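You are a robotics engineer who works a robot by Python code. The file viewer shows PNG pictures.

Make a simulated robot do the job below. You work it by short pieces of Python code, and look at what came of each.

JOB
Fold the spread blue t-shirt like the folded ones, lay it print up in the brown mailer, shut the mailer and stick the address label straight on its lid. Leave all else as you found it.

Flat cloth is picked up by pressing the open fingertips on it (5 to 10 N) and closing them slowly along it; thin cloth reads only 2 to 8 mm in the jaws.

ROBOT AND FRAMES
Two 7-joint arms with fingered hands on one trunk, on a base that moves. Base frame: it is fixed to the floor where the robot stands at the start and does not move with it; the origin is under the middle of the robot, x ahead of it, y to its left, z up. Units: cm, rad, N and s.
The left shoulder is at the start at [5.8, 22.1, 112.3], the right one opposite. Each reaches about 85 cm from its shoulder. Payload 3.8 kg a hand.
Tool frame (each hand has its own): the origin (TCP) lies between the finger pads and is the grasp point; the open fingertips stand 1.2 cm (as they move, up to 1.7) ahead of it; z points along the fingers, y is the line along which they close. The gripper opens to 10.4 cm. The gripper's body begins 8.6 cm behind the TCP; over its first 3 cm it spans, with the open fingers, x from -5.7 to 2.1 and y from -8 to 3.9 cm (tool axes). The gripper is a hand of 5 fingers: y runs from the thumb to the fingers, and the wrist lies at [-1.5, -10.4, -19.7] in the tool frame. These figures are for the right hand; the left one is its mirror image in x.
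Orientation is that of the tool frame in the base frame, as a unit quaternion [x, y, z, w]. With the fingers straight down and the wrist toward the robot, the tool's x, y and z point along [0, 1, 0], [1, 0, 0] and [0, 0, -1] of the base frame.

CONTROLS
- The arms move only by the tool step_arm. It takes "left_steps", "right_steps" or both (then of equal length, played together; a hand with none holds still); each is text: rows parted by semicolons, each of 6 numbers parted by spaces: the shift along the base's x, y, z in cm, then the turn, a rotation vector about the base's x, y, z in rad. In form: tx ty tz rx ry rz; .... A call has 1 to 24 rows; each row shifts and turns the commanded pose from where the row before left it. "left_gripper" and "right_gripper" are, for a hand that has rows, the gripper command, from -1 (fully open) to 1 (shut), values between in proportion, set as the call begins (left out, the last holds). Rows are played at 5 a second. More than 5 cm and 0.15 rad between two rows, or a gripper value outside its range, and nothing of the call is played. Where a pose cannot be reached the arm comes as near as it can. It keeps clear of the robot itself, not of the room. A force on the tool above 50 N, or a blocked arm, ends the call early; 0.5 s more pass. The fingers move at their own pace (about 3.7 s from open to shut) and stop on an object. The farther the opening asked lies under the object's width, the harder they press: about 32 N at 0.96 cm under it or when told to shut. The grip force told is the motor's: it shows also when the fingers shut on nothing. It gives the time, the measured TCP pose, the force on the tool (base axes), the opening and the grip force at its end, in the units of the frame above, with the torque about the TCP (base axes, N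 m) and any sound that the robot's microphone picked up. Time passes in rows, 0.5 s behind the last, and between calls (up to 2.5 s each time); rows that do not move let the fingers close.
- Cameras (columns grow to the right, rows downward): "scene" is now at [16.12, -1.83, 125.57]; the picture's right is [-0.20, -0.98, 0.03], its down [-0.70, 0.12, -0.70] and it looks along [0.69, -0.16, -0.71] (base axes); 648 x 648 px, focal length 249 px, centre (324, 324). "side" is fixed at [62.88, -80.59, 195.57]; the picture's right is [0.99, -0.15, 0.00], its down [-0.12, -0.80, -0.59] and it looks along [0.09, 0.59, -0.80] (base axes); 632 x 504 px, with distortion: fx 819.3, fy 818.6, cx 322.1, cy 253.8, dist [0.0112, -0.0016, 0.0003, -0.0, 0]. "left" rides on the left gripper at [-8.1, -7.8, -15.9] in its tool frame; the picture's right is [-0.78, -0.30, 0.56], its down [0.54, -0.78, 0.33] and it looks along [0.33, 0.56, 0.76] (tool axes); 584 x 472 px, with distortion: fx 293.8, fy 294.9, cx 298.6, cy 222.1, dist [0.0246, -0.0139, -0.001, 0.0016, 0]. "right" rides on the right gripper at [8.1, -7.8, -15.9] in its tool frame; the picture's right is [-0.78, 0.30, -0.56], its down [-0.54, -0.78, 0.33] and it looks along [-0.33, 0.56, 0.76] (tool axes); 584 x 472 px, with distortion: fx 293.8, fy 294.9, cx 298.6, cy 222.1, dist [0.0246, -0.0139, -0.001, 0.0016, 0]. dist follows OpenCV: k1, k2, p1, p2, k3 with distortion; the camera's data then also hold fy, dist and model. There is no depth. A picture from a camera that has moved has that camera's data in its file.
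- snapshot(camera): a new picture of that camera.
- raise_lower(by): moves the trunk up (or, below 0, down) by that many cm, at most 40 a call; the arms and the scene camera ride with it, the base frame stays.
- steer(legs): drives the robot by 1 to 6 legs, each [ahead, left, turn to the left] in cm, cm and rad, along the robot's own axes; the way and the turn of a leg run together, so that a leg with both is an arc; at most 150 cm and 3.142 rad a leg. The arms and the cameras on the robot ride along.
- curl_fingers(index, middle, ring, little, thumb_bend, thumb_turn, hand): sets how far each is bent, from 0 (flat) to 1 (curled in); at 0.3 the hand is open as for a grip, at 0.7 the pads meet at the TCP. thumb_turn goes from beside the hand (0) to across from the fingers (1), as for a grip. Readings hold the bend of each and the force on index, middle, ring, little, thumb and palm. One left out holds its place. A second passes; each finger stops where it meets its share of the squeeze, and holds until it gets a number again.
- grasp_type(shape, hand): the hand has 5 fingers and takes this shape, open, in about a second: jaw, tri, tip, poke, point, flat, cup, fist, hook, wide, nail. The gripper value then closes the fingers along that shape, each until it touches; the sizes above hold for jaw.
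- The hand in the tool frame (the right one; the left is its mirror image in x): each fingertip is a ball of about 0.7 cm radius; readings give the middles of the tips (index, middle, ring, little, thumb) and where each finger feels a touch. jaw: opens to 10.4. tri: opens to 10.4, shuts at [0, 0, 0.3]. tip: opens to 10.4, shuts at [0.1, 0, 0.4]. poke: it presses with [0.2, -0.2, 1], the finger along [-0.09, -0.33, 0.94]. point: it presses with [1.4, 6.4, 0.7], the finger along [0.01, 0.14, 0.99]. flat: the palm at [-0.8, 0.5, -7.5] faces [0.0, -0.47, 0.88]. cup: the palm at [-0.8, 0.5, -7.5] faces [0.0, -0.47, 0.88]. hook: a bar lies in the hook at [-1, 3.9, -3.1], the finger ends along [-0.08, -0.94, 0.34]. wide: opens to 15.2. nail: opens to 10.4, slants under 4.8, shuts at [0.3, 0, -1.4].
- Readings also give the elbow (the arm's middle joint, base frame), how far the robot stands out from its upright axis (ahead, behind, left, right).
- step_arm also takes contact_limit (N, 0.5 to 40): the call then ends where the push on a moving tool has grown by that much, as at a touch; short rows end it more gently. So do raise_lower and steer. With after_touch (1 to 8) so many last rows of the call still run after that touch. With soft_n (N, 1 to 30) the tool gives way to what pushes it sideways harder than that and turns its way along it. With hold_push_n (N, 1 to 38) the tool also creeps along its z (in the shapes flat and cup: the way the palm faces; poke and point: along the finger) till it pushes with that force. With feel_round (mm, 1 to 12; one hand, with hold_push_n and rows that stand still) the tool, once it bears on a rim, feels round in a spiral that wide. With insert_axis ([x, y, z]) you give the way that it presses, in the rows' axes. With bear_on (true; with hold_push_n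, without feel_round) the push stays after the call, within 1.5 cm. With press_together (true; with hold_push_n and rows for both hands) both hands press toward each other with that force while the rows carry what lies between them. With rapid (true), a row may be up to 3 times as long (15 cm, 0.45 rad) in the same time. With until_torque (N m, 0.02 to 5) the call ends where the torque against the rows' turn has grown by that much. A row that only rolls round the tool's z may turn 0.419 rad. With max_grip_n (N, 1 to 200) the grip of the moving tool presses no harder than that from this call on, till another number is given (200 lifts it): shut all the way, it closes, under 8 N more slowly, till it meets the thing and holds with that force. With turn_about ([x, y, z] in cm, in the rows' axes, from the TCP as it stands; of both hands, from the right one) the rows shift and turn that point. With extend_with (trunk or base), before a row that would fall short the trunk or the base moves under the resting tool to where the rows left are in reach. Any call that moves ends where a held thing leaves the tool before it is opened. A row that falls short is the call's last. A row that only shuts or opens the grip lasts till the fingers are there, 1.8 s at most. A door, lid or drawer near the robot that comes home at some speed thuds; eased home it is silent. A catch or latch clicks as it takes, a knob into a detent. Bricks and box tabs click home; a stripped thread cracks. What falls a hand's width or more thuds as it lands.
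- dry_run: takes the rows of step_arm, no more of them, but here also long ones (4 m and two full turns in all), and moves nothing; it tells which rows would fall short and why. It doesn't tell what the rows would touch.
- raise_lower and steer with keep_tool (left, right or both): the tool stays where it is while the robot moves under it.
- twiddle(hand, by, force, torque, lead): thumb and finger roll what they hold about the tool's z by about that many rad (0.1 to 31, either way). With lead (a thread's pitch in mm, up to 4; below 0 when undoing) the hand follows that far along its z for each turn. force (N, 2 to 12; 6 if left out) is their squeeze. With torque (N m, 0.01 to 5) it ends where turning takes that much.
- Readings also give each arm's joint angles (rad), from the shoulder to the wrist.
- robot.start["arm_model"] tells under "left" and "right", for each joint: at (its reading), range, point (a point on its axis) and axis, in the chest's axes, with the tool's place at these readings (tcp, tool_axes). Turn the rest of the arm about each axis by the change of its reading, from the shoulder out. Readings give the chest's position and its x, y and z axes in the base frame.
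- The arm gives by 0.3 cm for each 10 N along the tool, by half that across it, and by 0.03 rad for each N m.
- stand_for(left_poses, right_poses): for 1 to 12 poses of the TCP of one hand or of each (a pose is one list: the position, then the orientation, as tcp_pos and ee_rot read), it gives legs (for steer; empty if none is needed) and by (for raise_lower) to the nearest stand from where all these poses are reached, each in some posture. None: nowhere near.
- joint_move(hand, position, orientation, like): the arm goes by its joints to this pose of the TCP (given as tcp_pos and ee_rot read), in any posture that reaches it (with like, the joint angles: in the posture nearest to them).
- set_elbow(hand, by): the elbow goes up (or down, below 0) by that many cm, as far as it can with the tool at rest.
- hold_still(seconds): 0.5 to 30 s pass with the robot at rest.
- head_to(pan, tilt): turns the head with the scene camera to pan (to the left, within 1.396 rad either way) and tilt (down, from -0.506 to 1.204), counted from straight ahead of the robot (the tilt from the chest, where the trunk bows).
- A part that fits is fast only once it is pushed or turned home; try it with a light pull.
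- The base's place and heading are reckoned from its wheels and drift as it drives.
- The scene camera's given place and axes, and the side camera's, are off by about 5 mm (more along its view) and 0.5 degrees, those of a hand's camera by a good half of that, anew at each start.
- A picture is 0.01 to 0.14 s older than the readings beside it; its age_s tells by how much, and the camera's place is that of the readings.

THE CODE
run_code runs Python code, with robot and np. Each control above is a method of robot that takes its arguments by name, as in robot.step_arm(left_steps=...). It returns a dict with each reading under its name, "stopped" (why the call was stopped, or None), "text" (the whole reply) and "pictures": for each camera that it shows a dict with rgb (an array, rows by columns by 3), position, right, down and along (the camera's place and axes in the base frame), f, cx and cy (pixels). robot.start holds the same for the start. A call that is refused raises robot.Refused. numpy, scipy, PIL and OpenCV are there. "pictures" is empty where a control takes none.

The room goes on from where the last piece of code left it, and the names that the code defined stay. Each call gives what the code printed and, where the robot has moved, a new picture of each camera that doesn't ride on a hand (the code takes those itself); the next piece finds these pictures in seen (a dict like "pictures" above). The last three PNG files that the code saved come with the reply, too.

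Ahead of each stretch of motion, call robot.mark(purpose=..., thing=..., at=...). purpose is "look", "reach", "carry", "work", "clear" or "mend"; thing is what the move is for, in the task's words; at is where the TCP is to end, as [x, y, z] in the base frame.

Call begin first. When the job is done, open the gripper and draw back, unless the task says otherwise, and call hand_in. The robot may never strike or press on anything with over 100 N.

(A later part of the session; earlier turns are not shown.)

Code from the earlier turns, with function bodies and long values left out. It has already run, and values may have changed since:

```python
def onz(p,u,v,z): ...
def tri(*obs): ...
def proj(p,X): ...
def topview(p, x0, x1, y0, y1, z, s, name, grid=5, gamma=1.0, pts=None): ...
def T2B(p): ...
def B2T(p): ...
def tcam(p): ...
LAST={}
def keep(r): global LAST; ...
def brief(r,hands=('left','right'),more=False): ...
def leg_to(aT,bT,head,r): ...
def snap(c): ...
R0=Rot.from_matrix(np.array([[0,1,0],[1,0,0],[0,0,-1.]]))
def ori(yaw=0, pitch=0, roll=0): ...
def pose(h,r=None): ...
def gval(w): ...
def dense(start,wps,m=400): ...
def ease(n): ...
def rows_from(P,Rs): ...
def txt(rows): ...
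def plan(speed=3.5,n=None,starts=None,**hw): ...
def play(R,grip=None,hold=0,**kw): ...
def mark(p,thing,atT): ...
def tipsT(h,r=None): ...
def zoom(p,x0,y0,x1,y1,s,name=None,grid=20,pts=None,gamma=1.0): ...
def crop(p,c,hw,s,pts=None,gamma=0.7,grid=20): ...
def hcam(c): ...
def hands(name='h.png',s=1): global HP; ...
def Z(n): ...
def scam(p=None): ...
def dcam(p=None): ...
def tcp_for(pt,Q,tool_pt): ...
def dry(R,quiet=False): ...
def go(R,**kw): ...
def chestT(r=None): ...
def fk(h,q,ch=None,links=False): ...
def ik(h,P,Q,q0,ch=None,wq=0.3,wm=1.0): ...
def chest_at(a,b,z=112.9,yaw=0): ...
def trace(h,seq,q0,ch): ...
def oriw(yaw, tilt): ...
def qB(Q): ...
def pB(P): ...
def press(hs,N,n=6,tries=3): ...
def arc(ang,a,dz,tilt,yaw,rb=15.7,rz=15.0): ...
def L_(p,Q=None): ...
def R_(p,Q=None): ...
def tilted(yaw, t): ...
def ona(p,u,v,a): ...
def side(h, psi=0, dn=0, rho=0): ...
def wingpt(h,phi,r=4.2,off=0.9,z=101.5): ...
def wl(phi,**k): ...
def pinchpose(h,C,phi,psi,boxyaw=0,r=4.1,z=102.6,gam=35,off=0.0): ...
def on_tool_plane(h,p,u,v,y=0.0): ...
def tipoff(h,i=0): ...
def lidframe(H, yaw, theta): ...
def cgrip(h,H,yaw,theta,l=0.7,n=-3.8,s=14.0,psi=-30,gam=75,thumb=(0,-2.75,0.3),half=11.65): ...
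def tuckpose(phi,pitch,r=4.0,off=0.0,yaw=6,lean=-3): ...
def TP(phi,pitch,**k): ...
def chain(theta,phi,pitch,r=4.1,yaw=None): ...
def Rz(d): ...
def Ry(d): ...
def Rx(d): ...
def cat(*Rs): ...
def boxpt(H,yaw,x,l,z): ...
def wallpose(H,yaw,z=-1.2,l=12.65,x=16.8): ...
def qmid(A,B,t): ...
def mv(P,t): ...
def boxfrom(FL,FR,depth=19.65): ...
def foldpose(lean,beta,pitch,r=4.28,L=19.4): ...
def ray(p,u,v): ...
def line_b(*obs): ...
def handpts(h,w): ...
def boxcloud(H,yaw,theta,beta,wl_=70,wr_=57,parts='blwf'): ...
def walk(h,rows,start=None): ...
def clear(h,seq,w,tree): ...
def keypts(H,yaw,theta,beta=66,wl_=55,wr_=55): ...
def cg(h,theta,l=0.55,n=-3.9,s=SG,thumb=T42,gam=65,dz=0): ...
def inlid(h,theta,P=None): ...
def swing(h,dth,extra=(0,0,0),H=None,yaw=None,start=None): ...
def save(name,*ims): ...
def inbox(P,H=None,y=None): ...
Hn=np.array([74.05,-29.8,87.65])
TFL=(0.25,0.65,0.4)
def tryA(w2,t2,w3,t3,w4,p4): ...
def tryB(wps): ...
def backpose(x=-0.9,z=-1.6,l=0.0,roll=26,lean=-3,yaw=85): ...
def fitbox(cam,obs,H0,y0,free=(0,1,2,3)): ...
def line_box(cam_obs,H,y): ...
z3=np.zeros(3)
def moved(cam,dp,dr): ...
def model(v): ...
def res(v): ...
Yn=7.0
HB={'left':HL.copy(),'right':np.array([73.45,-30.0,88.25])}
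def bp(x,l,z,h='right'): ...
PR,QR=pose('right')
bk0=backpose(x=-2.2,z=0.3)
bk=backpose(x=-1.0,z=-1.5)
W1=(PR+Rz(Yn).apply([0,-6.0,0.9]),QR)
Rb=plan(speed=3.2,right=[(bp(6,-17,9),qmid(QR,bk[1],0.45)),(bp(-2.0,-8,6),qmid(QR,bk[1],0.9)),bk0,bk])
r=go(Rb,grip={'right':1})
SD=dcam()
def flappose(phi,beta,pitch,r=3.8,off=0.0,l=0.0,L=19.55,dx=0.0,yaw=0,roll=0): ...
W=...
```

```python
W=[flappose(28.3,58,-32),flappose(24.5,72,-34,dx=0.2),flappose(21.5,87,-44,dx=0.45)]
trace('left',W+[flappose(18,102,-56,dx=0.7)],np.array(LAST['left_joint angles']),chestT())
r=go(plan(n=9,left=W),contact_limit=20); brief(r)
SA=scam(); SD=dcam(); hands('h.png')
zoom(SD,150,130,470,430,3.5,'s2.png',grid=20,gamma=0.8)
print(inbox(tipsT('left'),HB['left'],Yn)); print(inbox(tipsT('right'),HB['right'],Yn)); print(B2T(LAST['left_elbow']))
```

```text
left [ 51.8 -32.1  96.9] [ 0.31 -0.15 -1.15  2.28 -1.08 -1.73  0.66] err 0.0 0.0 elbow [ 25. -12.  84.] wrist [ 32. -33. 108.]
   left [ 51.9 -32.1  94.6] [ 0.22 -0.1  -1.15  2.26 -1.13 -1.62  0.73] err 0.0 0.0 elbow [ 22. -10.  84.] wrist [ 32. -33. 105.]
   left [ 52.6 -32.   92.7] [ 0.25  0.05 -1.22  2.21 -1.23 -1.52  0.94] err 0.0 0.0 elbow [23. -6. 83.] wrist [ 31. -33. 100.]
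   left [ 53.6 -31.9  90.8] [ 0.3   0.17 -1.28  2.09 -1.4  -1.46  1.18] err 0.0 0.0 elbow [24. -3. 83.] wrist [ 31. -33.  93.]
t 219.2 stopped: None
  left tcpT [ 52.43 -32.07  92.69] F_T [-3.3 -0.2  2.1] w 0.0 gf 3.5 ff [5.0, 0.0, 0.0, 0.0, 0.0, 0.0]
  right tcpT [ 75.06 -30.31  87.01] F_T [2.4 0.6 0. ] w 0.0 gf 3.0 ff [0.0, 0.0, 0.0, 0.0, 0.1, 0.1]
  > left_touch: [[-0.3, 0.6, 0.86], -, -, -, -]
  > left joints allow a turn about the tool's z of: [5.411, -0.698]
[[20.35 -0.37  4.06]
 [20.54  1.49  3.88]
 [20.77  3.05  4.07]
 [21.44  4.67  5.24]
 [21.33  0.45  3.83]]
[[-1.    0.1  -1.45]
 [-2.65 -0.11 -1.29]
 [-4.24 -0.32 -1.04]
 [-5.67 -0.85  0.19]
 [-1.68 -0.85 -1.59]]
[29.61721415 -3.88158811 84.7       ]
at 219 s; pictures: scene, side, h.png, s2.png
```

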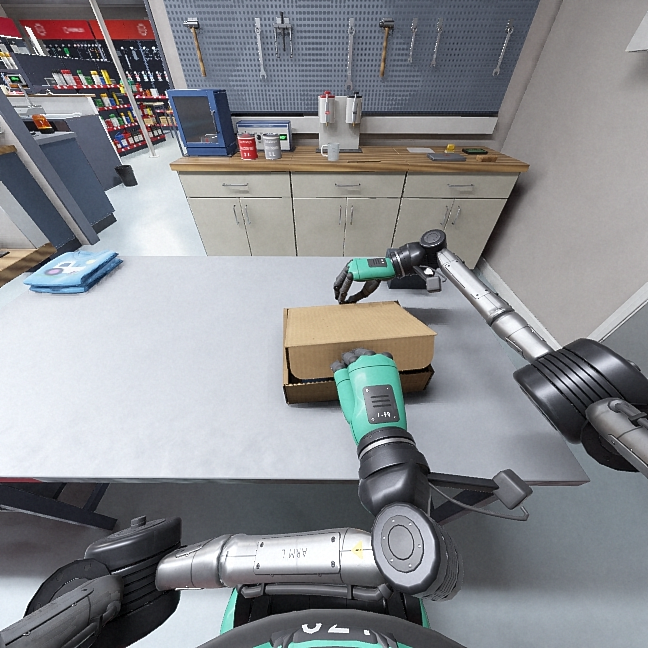

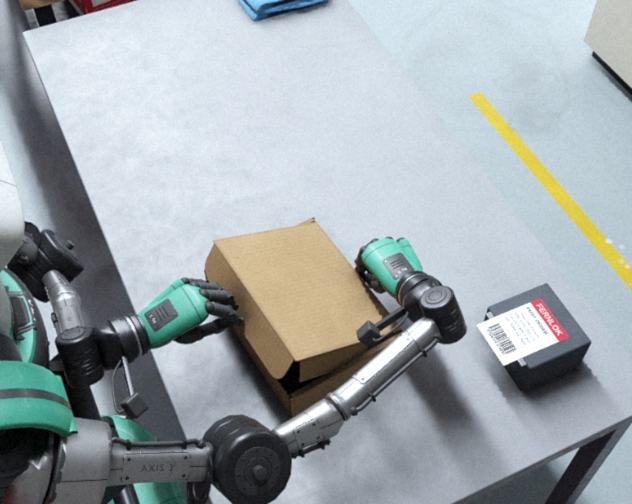

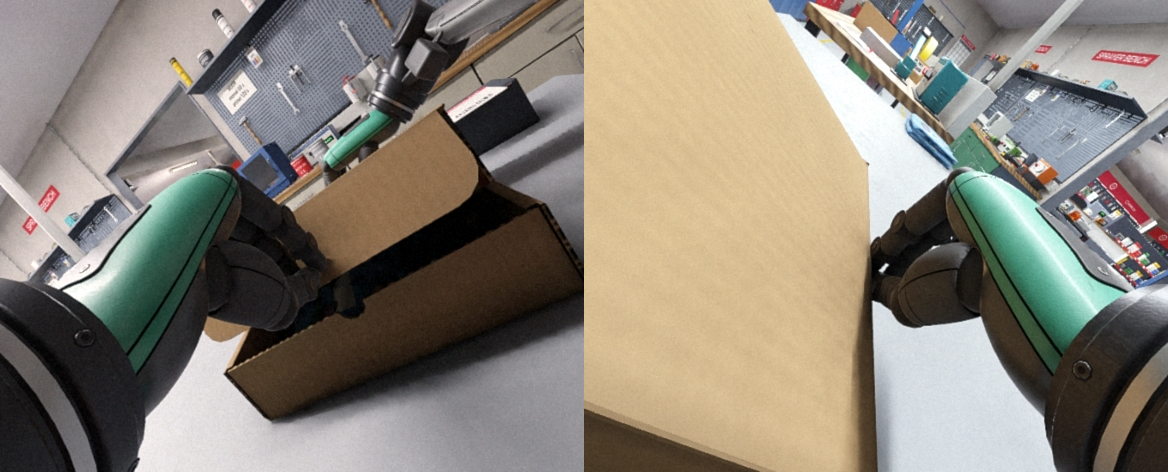

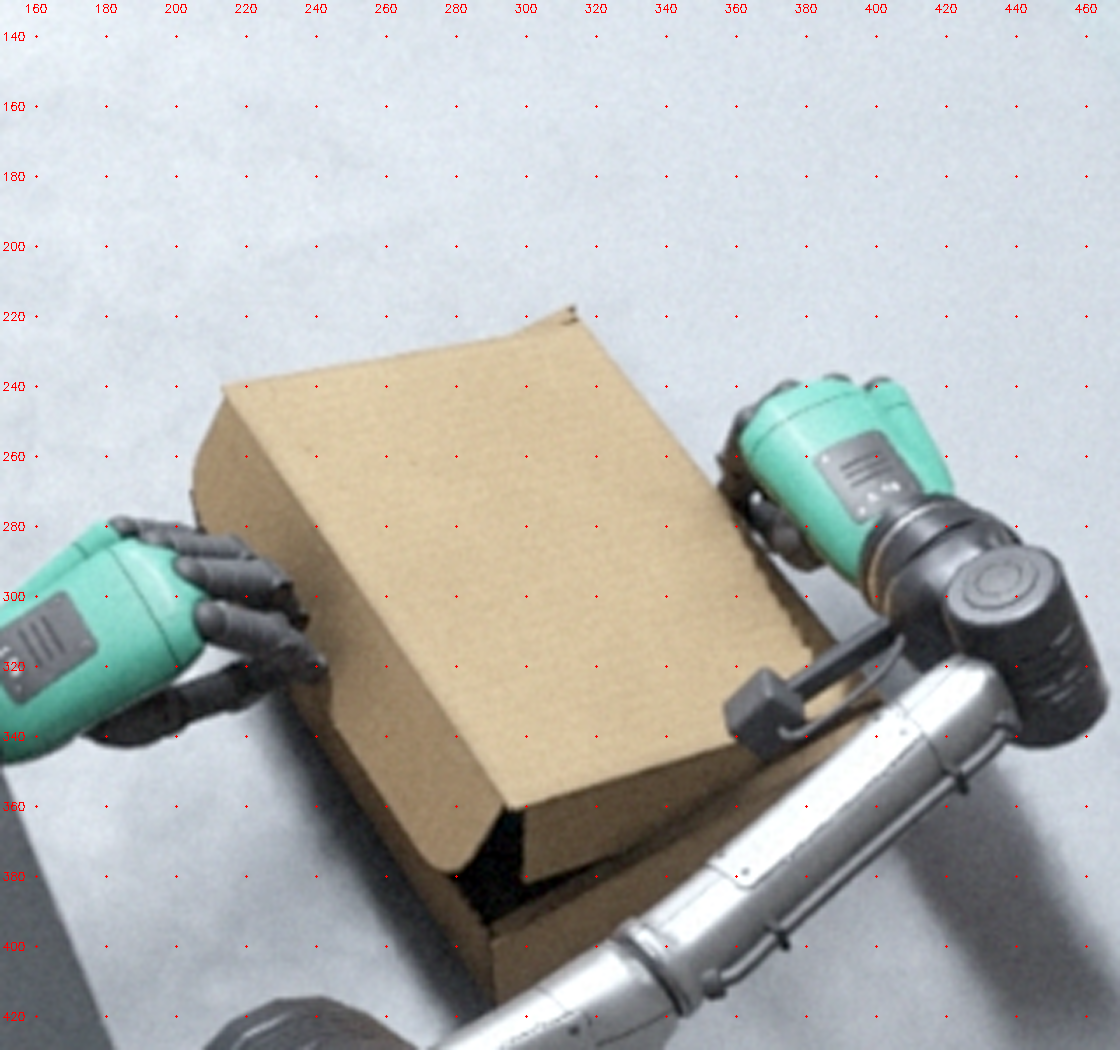

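```python
L=HP['left']
zoom(L,190,80,584,430,3.2,'s1.png',grid=20,gamma=0.5,pts=list(tipsT('left')))
zoom(SD,255,340,325,425,11,'s2.png',grid=10,gamma=0.6)
```

```text
at 219 s; pictures: s1.png, s2.png
```

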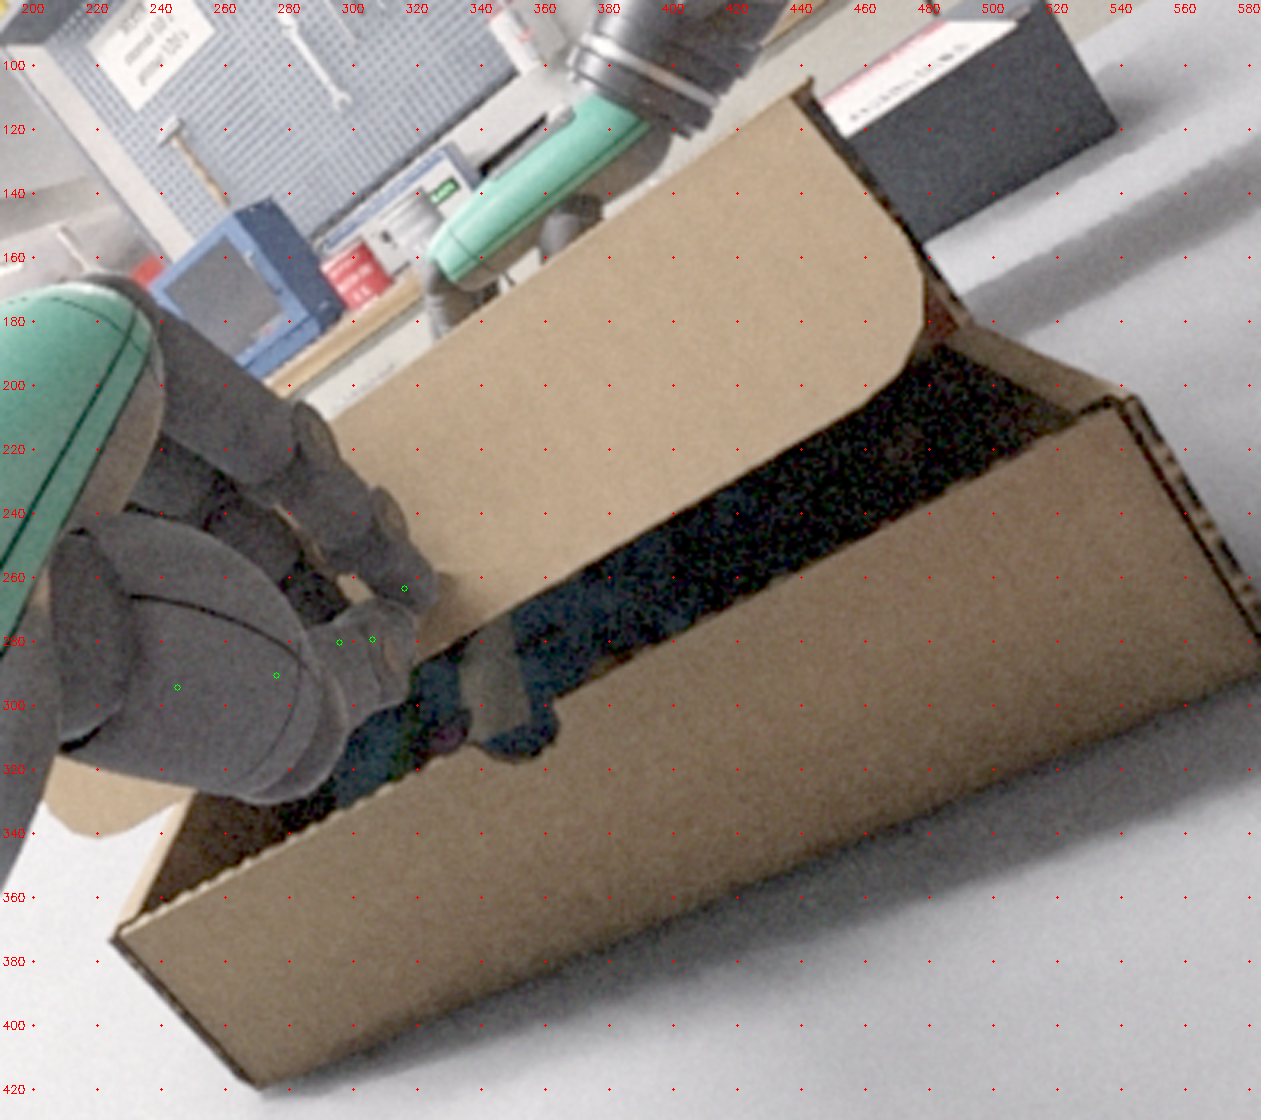

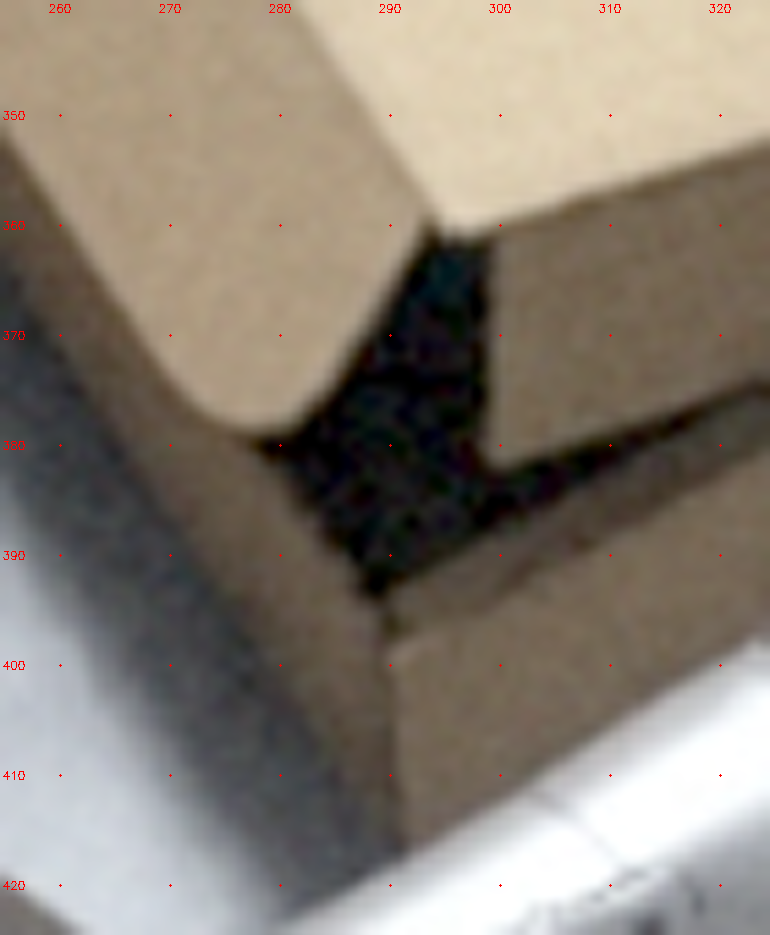

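```python
SC=scam()
def fitfront(Lc,obsL,sideFR):
    HL_,YL_,e=fitbox(Lc,obsL,HB['left'],Yn)
    FRs=onz(SD,*sideFR,87.65); Hs=FRs-Rz(YL_).apply([-19.7,-13,0])
    return HL_,YL_,Hs,e
obs=[((19.7,13,0),(224,373)),((19.7,-13,0),(545,204.5)),((19.7,13,-5.85),(270,420)),((19.6,0,0),(349.5,305))]
HL,YL,Hs,e=fitfront(L,obs,(290,399)); print(HL,YL,Hs,e)
dL=HL-Hs
cr=line_box([(L,380,151,dL),(SD,282,340.5,z3)],Hs,YL); tp=line_box([(L,420,229,dL),(SD,262,362.5,z3)],Hs,YL)
wl_=line_box([(L,440,256,dL),(SD,284,387,z3)],Hs,YL)
print('crease',cr,'tip',tp,'wall',wl_,np.linalg.norm(tp-cr),'phi',np.degrees(np.arctan2(cr[1],cr[0])),'dir',np.degrees(np.arctan2(tp[1]-cr[1],tp[0]-cr[0])))
print(inbox(tipsT('left'),HL,YL))
```

```text
[ 73.37213104 -30.10768257  88.5676982 ] 6.367197101813512 [ 74.12804677 -30.00814594  87.65      ] [ 1.4  0.3 -0.1 -0.6 -1.7 -0.5  0.3  0.9]
crease [17.84  7.49] tip [20.89  2.89] wall [19.5   0.08] 5.51928437390211 phi 22.774761124048545 dir -56.45389141609221
[[20.34 -0.33  4.25]
 [20.55  1.53  4.07]
 [20.8   3.08  4.26]
 [21.48  4.69  5.43]
 [21.32  0.47  4.02]]
at 219 s; pictures: none, as the robot has not moved
```

```python
Yn=6.5
def tipmove(dx,dz,pitch,start=None):
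    P,Q=start or pose('left'); c=P+Q.apply([-0.6,0.65,0.4]); Qn=Rz(Yn)*ori(0,pitch)
    return (tcp_for(c+Rz(Yn).apply([-dx,0,dz]),Qn,(-0.6,0.65,0.4)),Qn)
W=[tipmove(-0.85,-0.9,-49),tipmove(-1.7,-1.85,-55)]
r=go(plan(n=7,left=W),contact_limit=18); brief(r)
SA=scam(); SD=dcam(); hands('h.png'); L=HP['left']
zoom(L,180,60,584,430,3.2,'s1.png',grid=20,gamma=0.5,pts=list(tipsT('left')))
zoom(SD,255,340,325,425,11,'s2.png',grid=10,gamma=0.6)
print(B2T(LAST['left_elbow']))
```

```text
t 220.9 stopped: None
  left tcpT [ 54.12 -31.83  90.76] F_T [-4.2 -0.9  2.7] w 0.0 gf 3.0 ff [6.9, 0.0, 0.1, 0.0, 0.1, 0.0]
  right tcpT [ 75.09 -30.3   87.02] F_T [ 3.8  0.5 -0.3] w 0.0 gf 3.1 ff [5.4, 0.1, 0.0, 0.0, 0.0, 0.0]
  > left_touch: [[-0.29, 0.49, 0.83], -, -, -, -]
  > right_touch: [[0.91, 0.43, -0.02], -, -, -, -]
  > left joints allow a turn about the tool's z of: [4.887, -0.873]
[29.95506379 -1.05097729 84.99      ]
at 221 s; pictures: scene, side, h.png, s1.png, s2.png
```

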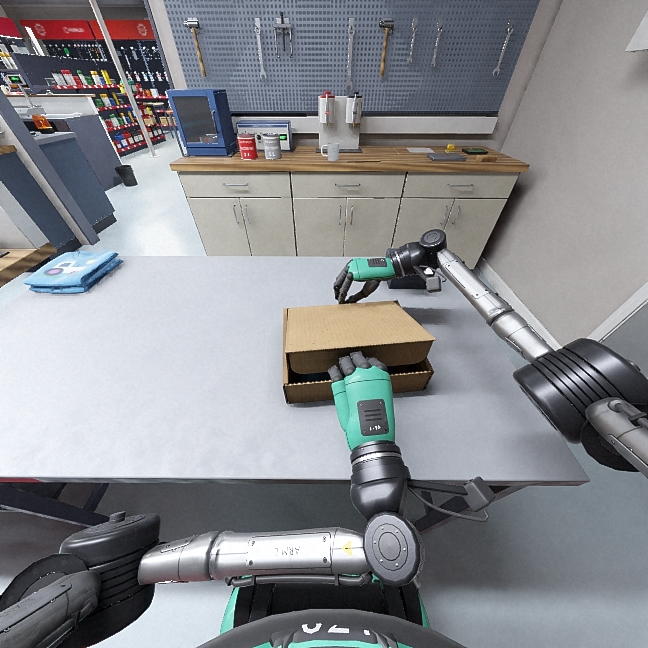

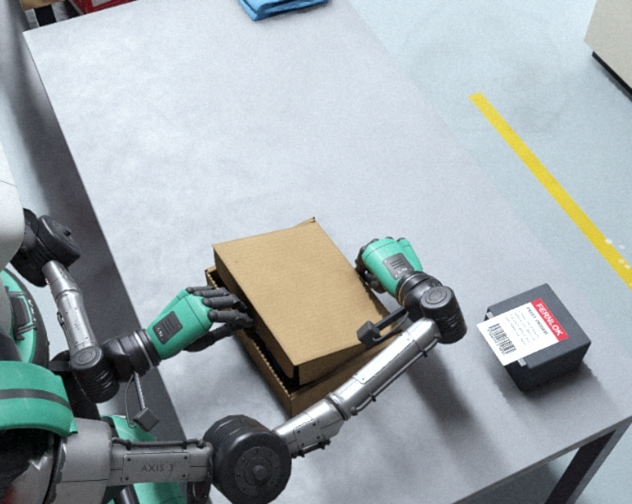

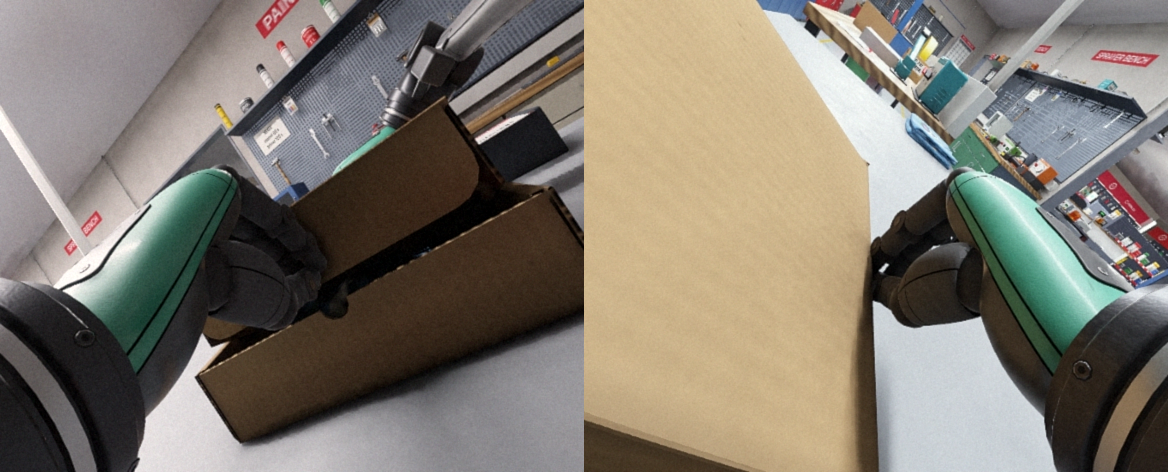

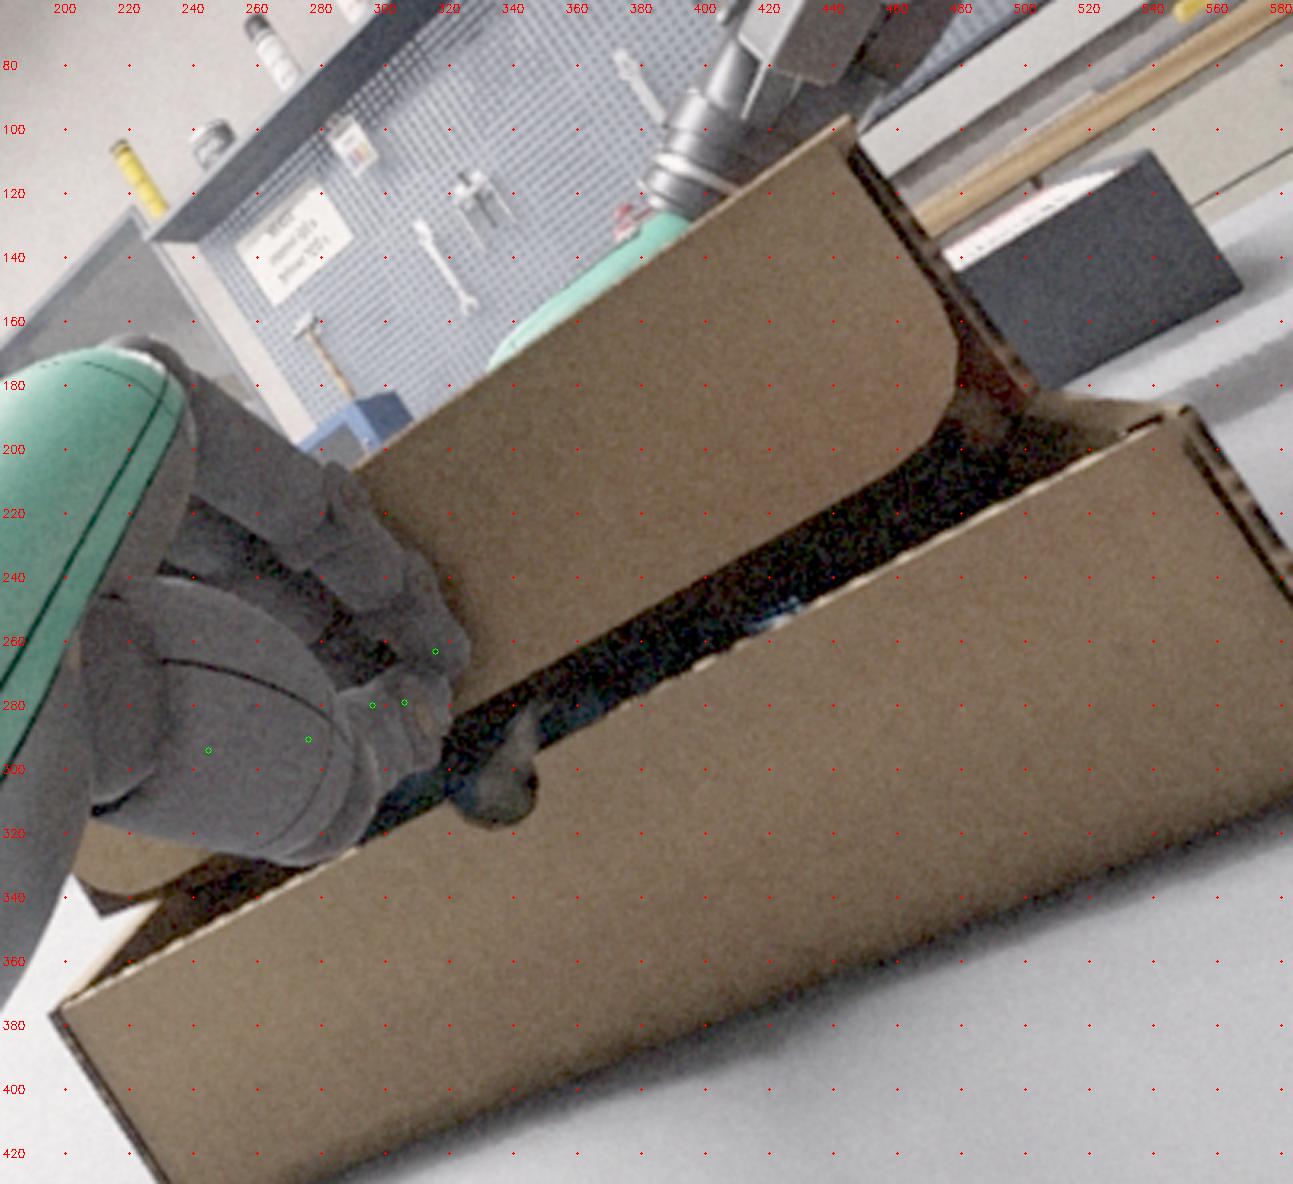

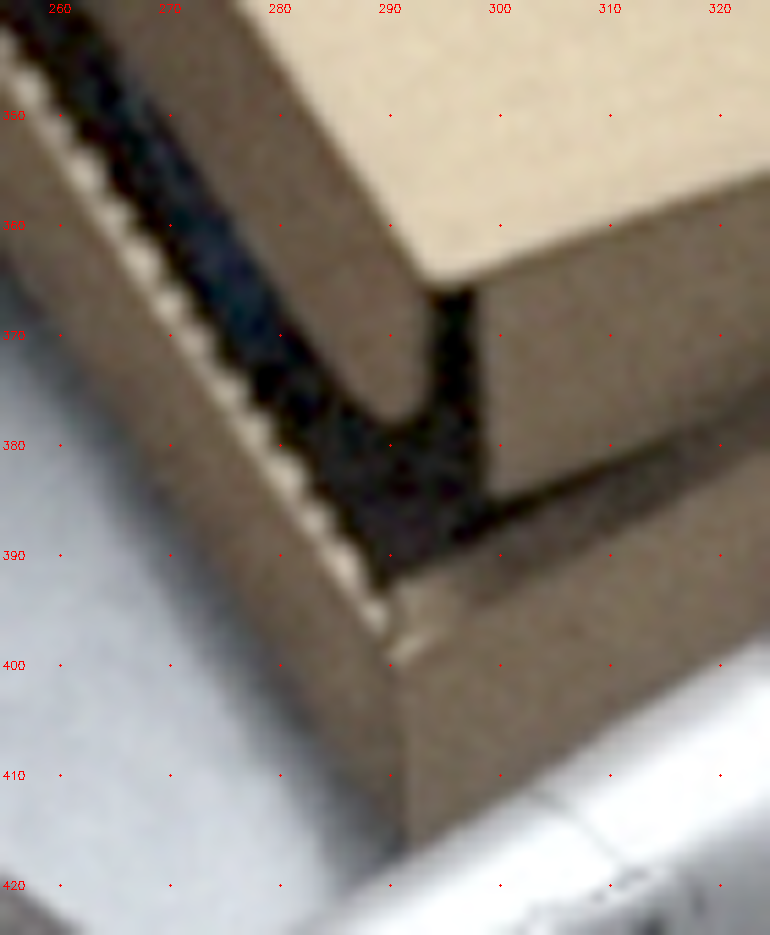

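```python
obs=[((19.7,13,0),(195.5,377)),((19.7,-13,0),(552,187)),((19.7,13,-5.85),(241,443)),((19.6,0,0),(333.5,303))]
HL,YL,Hs,e=fitfront(L,obs,(290.5,399.5)); print(HL,YL,Hs,e)
dL=HL-Hs
cr=line_box([(L,380,143.5,dL),(SD,284,351.5,z3)],Hs,YL); tp=line_box([(L,420,226.5,dL),(SD,276,360,z3)],Hs,YL)
wl_=line_box([(L,460,233.5,dL),(SD,273,372,z3)],Hs,YL)
print('crease',cr,'tip',tp,'wall',wl_,np.linalg.norm(tp-cr),'phi',np.degrees(np.arctan2(cr[1],cr[0])),'dir',np.degrees(np.arctan2(tp[1]-cr[1],tp[0]-cr[0])))
print(inbox(tipsT('left'),HL,YL))
```

```text
[ 73.5028346  -29.90967505  88.35301   ] 7.2876834519817875 [ 73.91626651 -29.8205586   87.65      ] [ 1.4  1.   0.1 -0.1 -2.3 -0.9  0.6  0. ]
crease [18.23  6.71] tip [18.53  1.27] wall [19.62  0.1 ] 5.448265779126418 phi 20.20737965965168 dir -86.84350352963506
[[18.83 -0.16  2.68]
 [18.97  1.65  2.41]
 [19.2   3.26  2.54]
 [20.05  4.91  3.55]
 [19.74  0.66  2.25]]
at 221 s; pictures: none, as the robot has not moved
```

```python
Yn=6.8
W=[tipmove(0.4,-1.85,-54)]
r=go(plan(n=6,left=W),contact_limit=5); brief(r)
SA=scam(); SD=dcam(); hands('h.png'); L=HP['left']
zoom(L,180,60,584,430,3.2,'s1.png',grid=20,gamma=0.5,pts=list(tipsT('left')))
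zoom(SD,255,340,325,425,11,'s2.png',grid=10,gamma=0.6)
print(B2T(LAST['left_elbow']))
```

```text
t 222.6 stopped: None
  left tcpT [ 53.81 -31.9   88.9 ] F_T [-2.3 -0.5  2.6] w 0.0 gf 2.8 ff [0.1, 2.8, 0.1, 0.0, 0.1, 0.0]
  right tcpT [ 75.12 -30.27  86.99] F_T [3.7 1.1 0.3] w 0.0 gf 2.9 ff [4.9, 0.0, 0.0, 0.0, 0.0, 0.0]
  > left_touch: [-, [1.16, 2.04, 0.19], -, -, -]
  > right_touch: [[0.93, 0.36, -0.07], -, -, -, -]
  > left joints allow a turn about the tool's z of: [4.712, -0.873]
[29.35989088 -0.94768547 84.8       ]
at 223 s; pictures: scene, side, h.png, s1.png, s2.png
```

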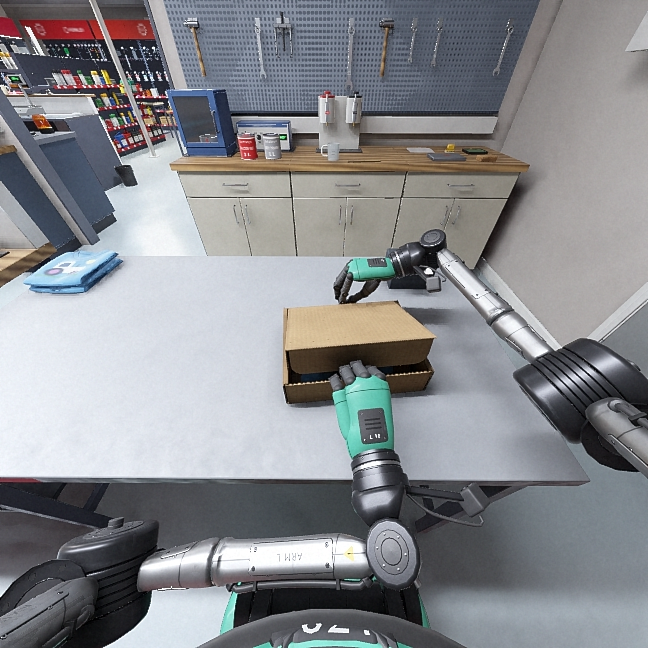

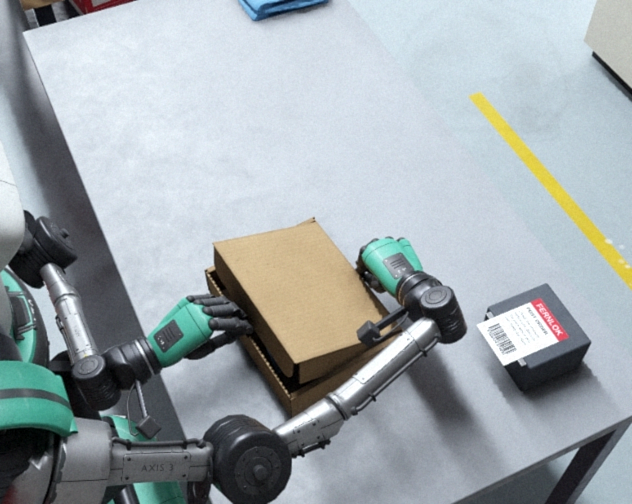

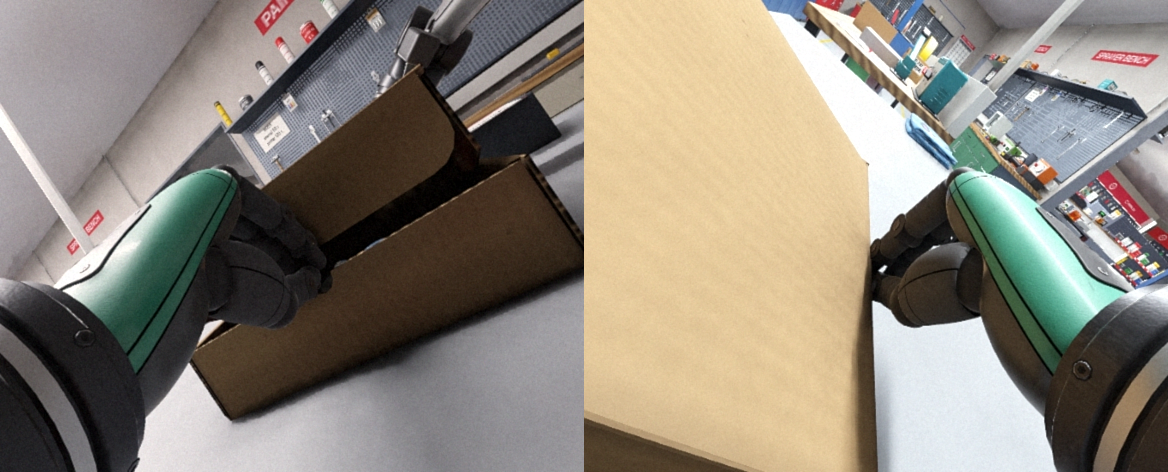

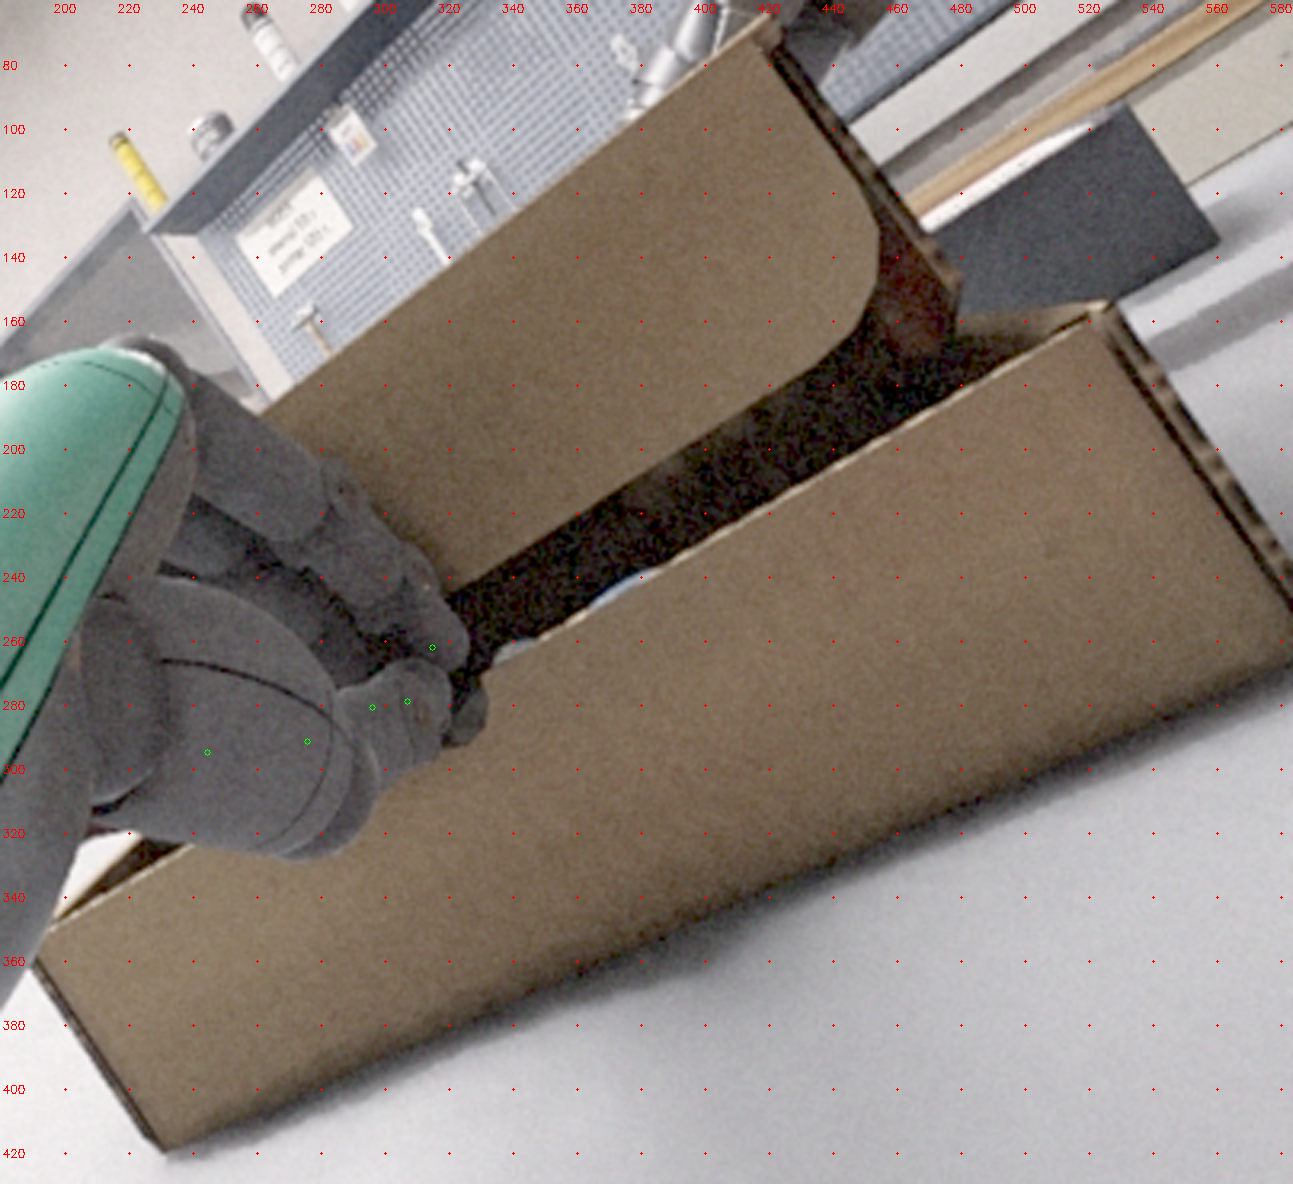

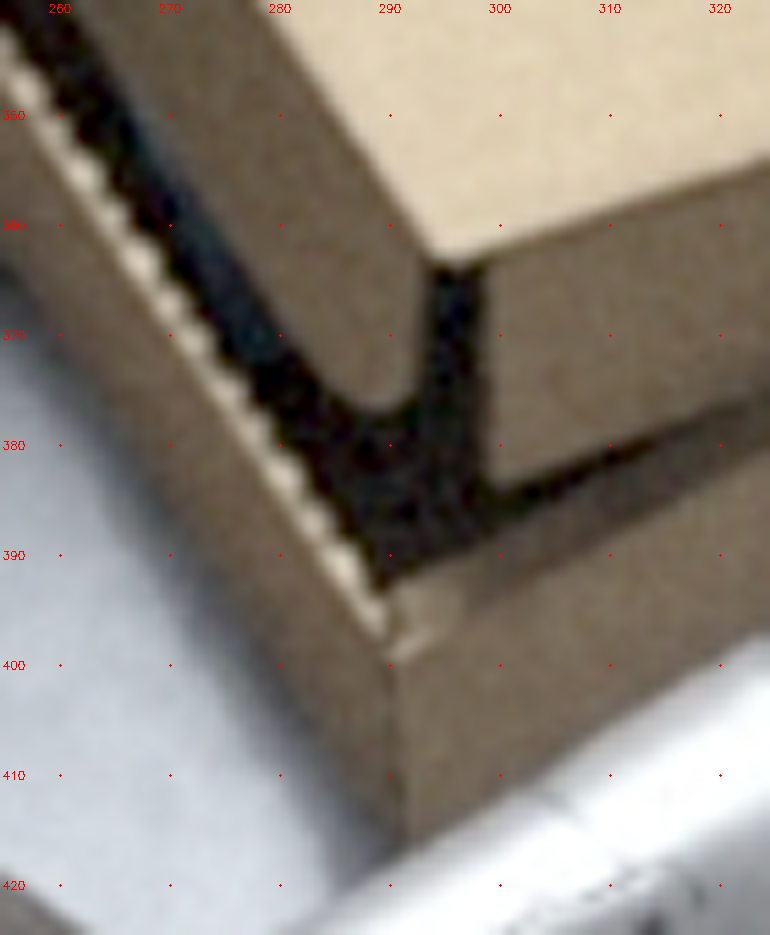

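```python
PR,QR=pose('right'); IX=(0.6,0.65,0.4)
print(inbox(PR+QR.apply(IX),HB['right'],Yn))
def rtip(x,z,l=0.2,Q=None): 
    Q=QR if Q is None else Q
    return (tcp_for(bp(x,l,z),Q,IX),Q)
def onlid(phi,s=14.0,off=0.0,Q=None):
    f=np.radians(phi); return rtip(s*np.cos(f)-(0.87+off)*np.sin(f)-0.1,s*np.sin(f)+(0.87+off)*np.cos(f),Q=Q)
Q2=Rz(Yn)*Ry(-12)*Rx(22)*Rz(75)*R0
W=[rtip(-1.6,0.8),rtip(0.5,4.5),rtip(9,7.6,Q=Q2),onlid(21,off=1.0,Q=Q2),onlid(20.3,Q=Q2)]
R=plan(speed=2.6,right=W); T=boxcloud(Hn,Yn,69,103,88,88)
print(clear('right',walk('right',R['right']),0,T))
mark('work','mailer lid',onlid(0,Q=Q2)[0])
r=go(R); brief(r)
SA=scam(); SD=dcam(); hands('h.png'); L=HP['left']
zoom(L,180,60,584,430,3.2,'s1.png',grid=20,gamma=0.5,pts=list(tipsT('left')))
zoom(SD,180,200,420,440,4,'s2.png',grid=20,gamma=0.6)
```

```text
[[-1.08  0.33 -1.34]]
[0.7, 1.5, 2.8, 3.4, 3.6, 3.2, 2.1, 0.7, -0.3]
t 224.9 stopped: None
  left tcpT [ 53.84 -31.9   88.92] F_T [-1.5  0.2  2.6] w 0.0 gf 3.6 ff [0.1, 9.4, 0.0, 0.0, 0.0, 0.0]
  right tcpT [ 61.17 -32.21  94.27] F_T [ 2.  -0.5  2.5] w 0.0 gf 30.6 ff [0.1, 0.0, 0.0, 0.0, 0.0, 0.0]
  > left_touch: [-, [1.05, 0.43, 0.61], -, -, -]
  > right joints allow a turn about the tool's z of: [3.142, -2.618]
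at 225 s; pictures: scene, side, h.png, s1.png, s2.png
```

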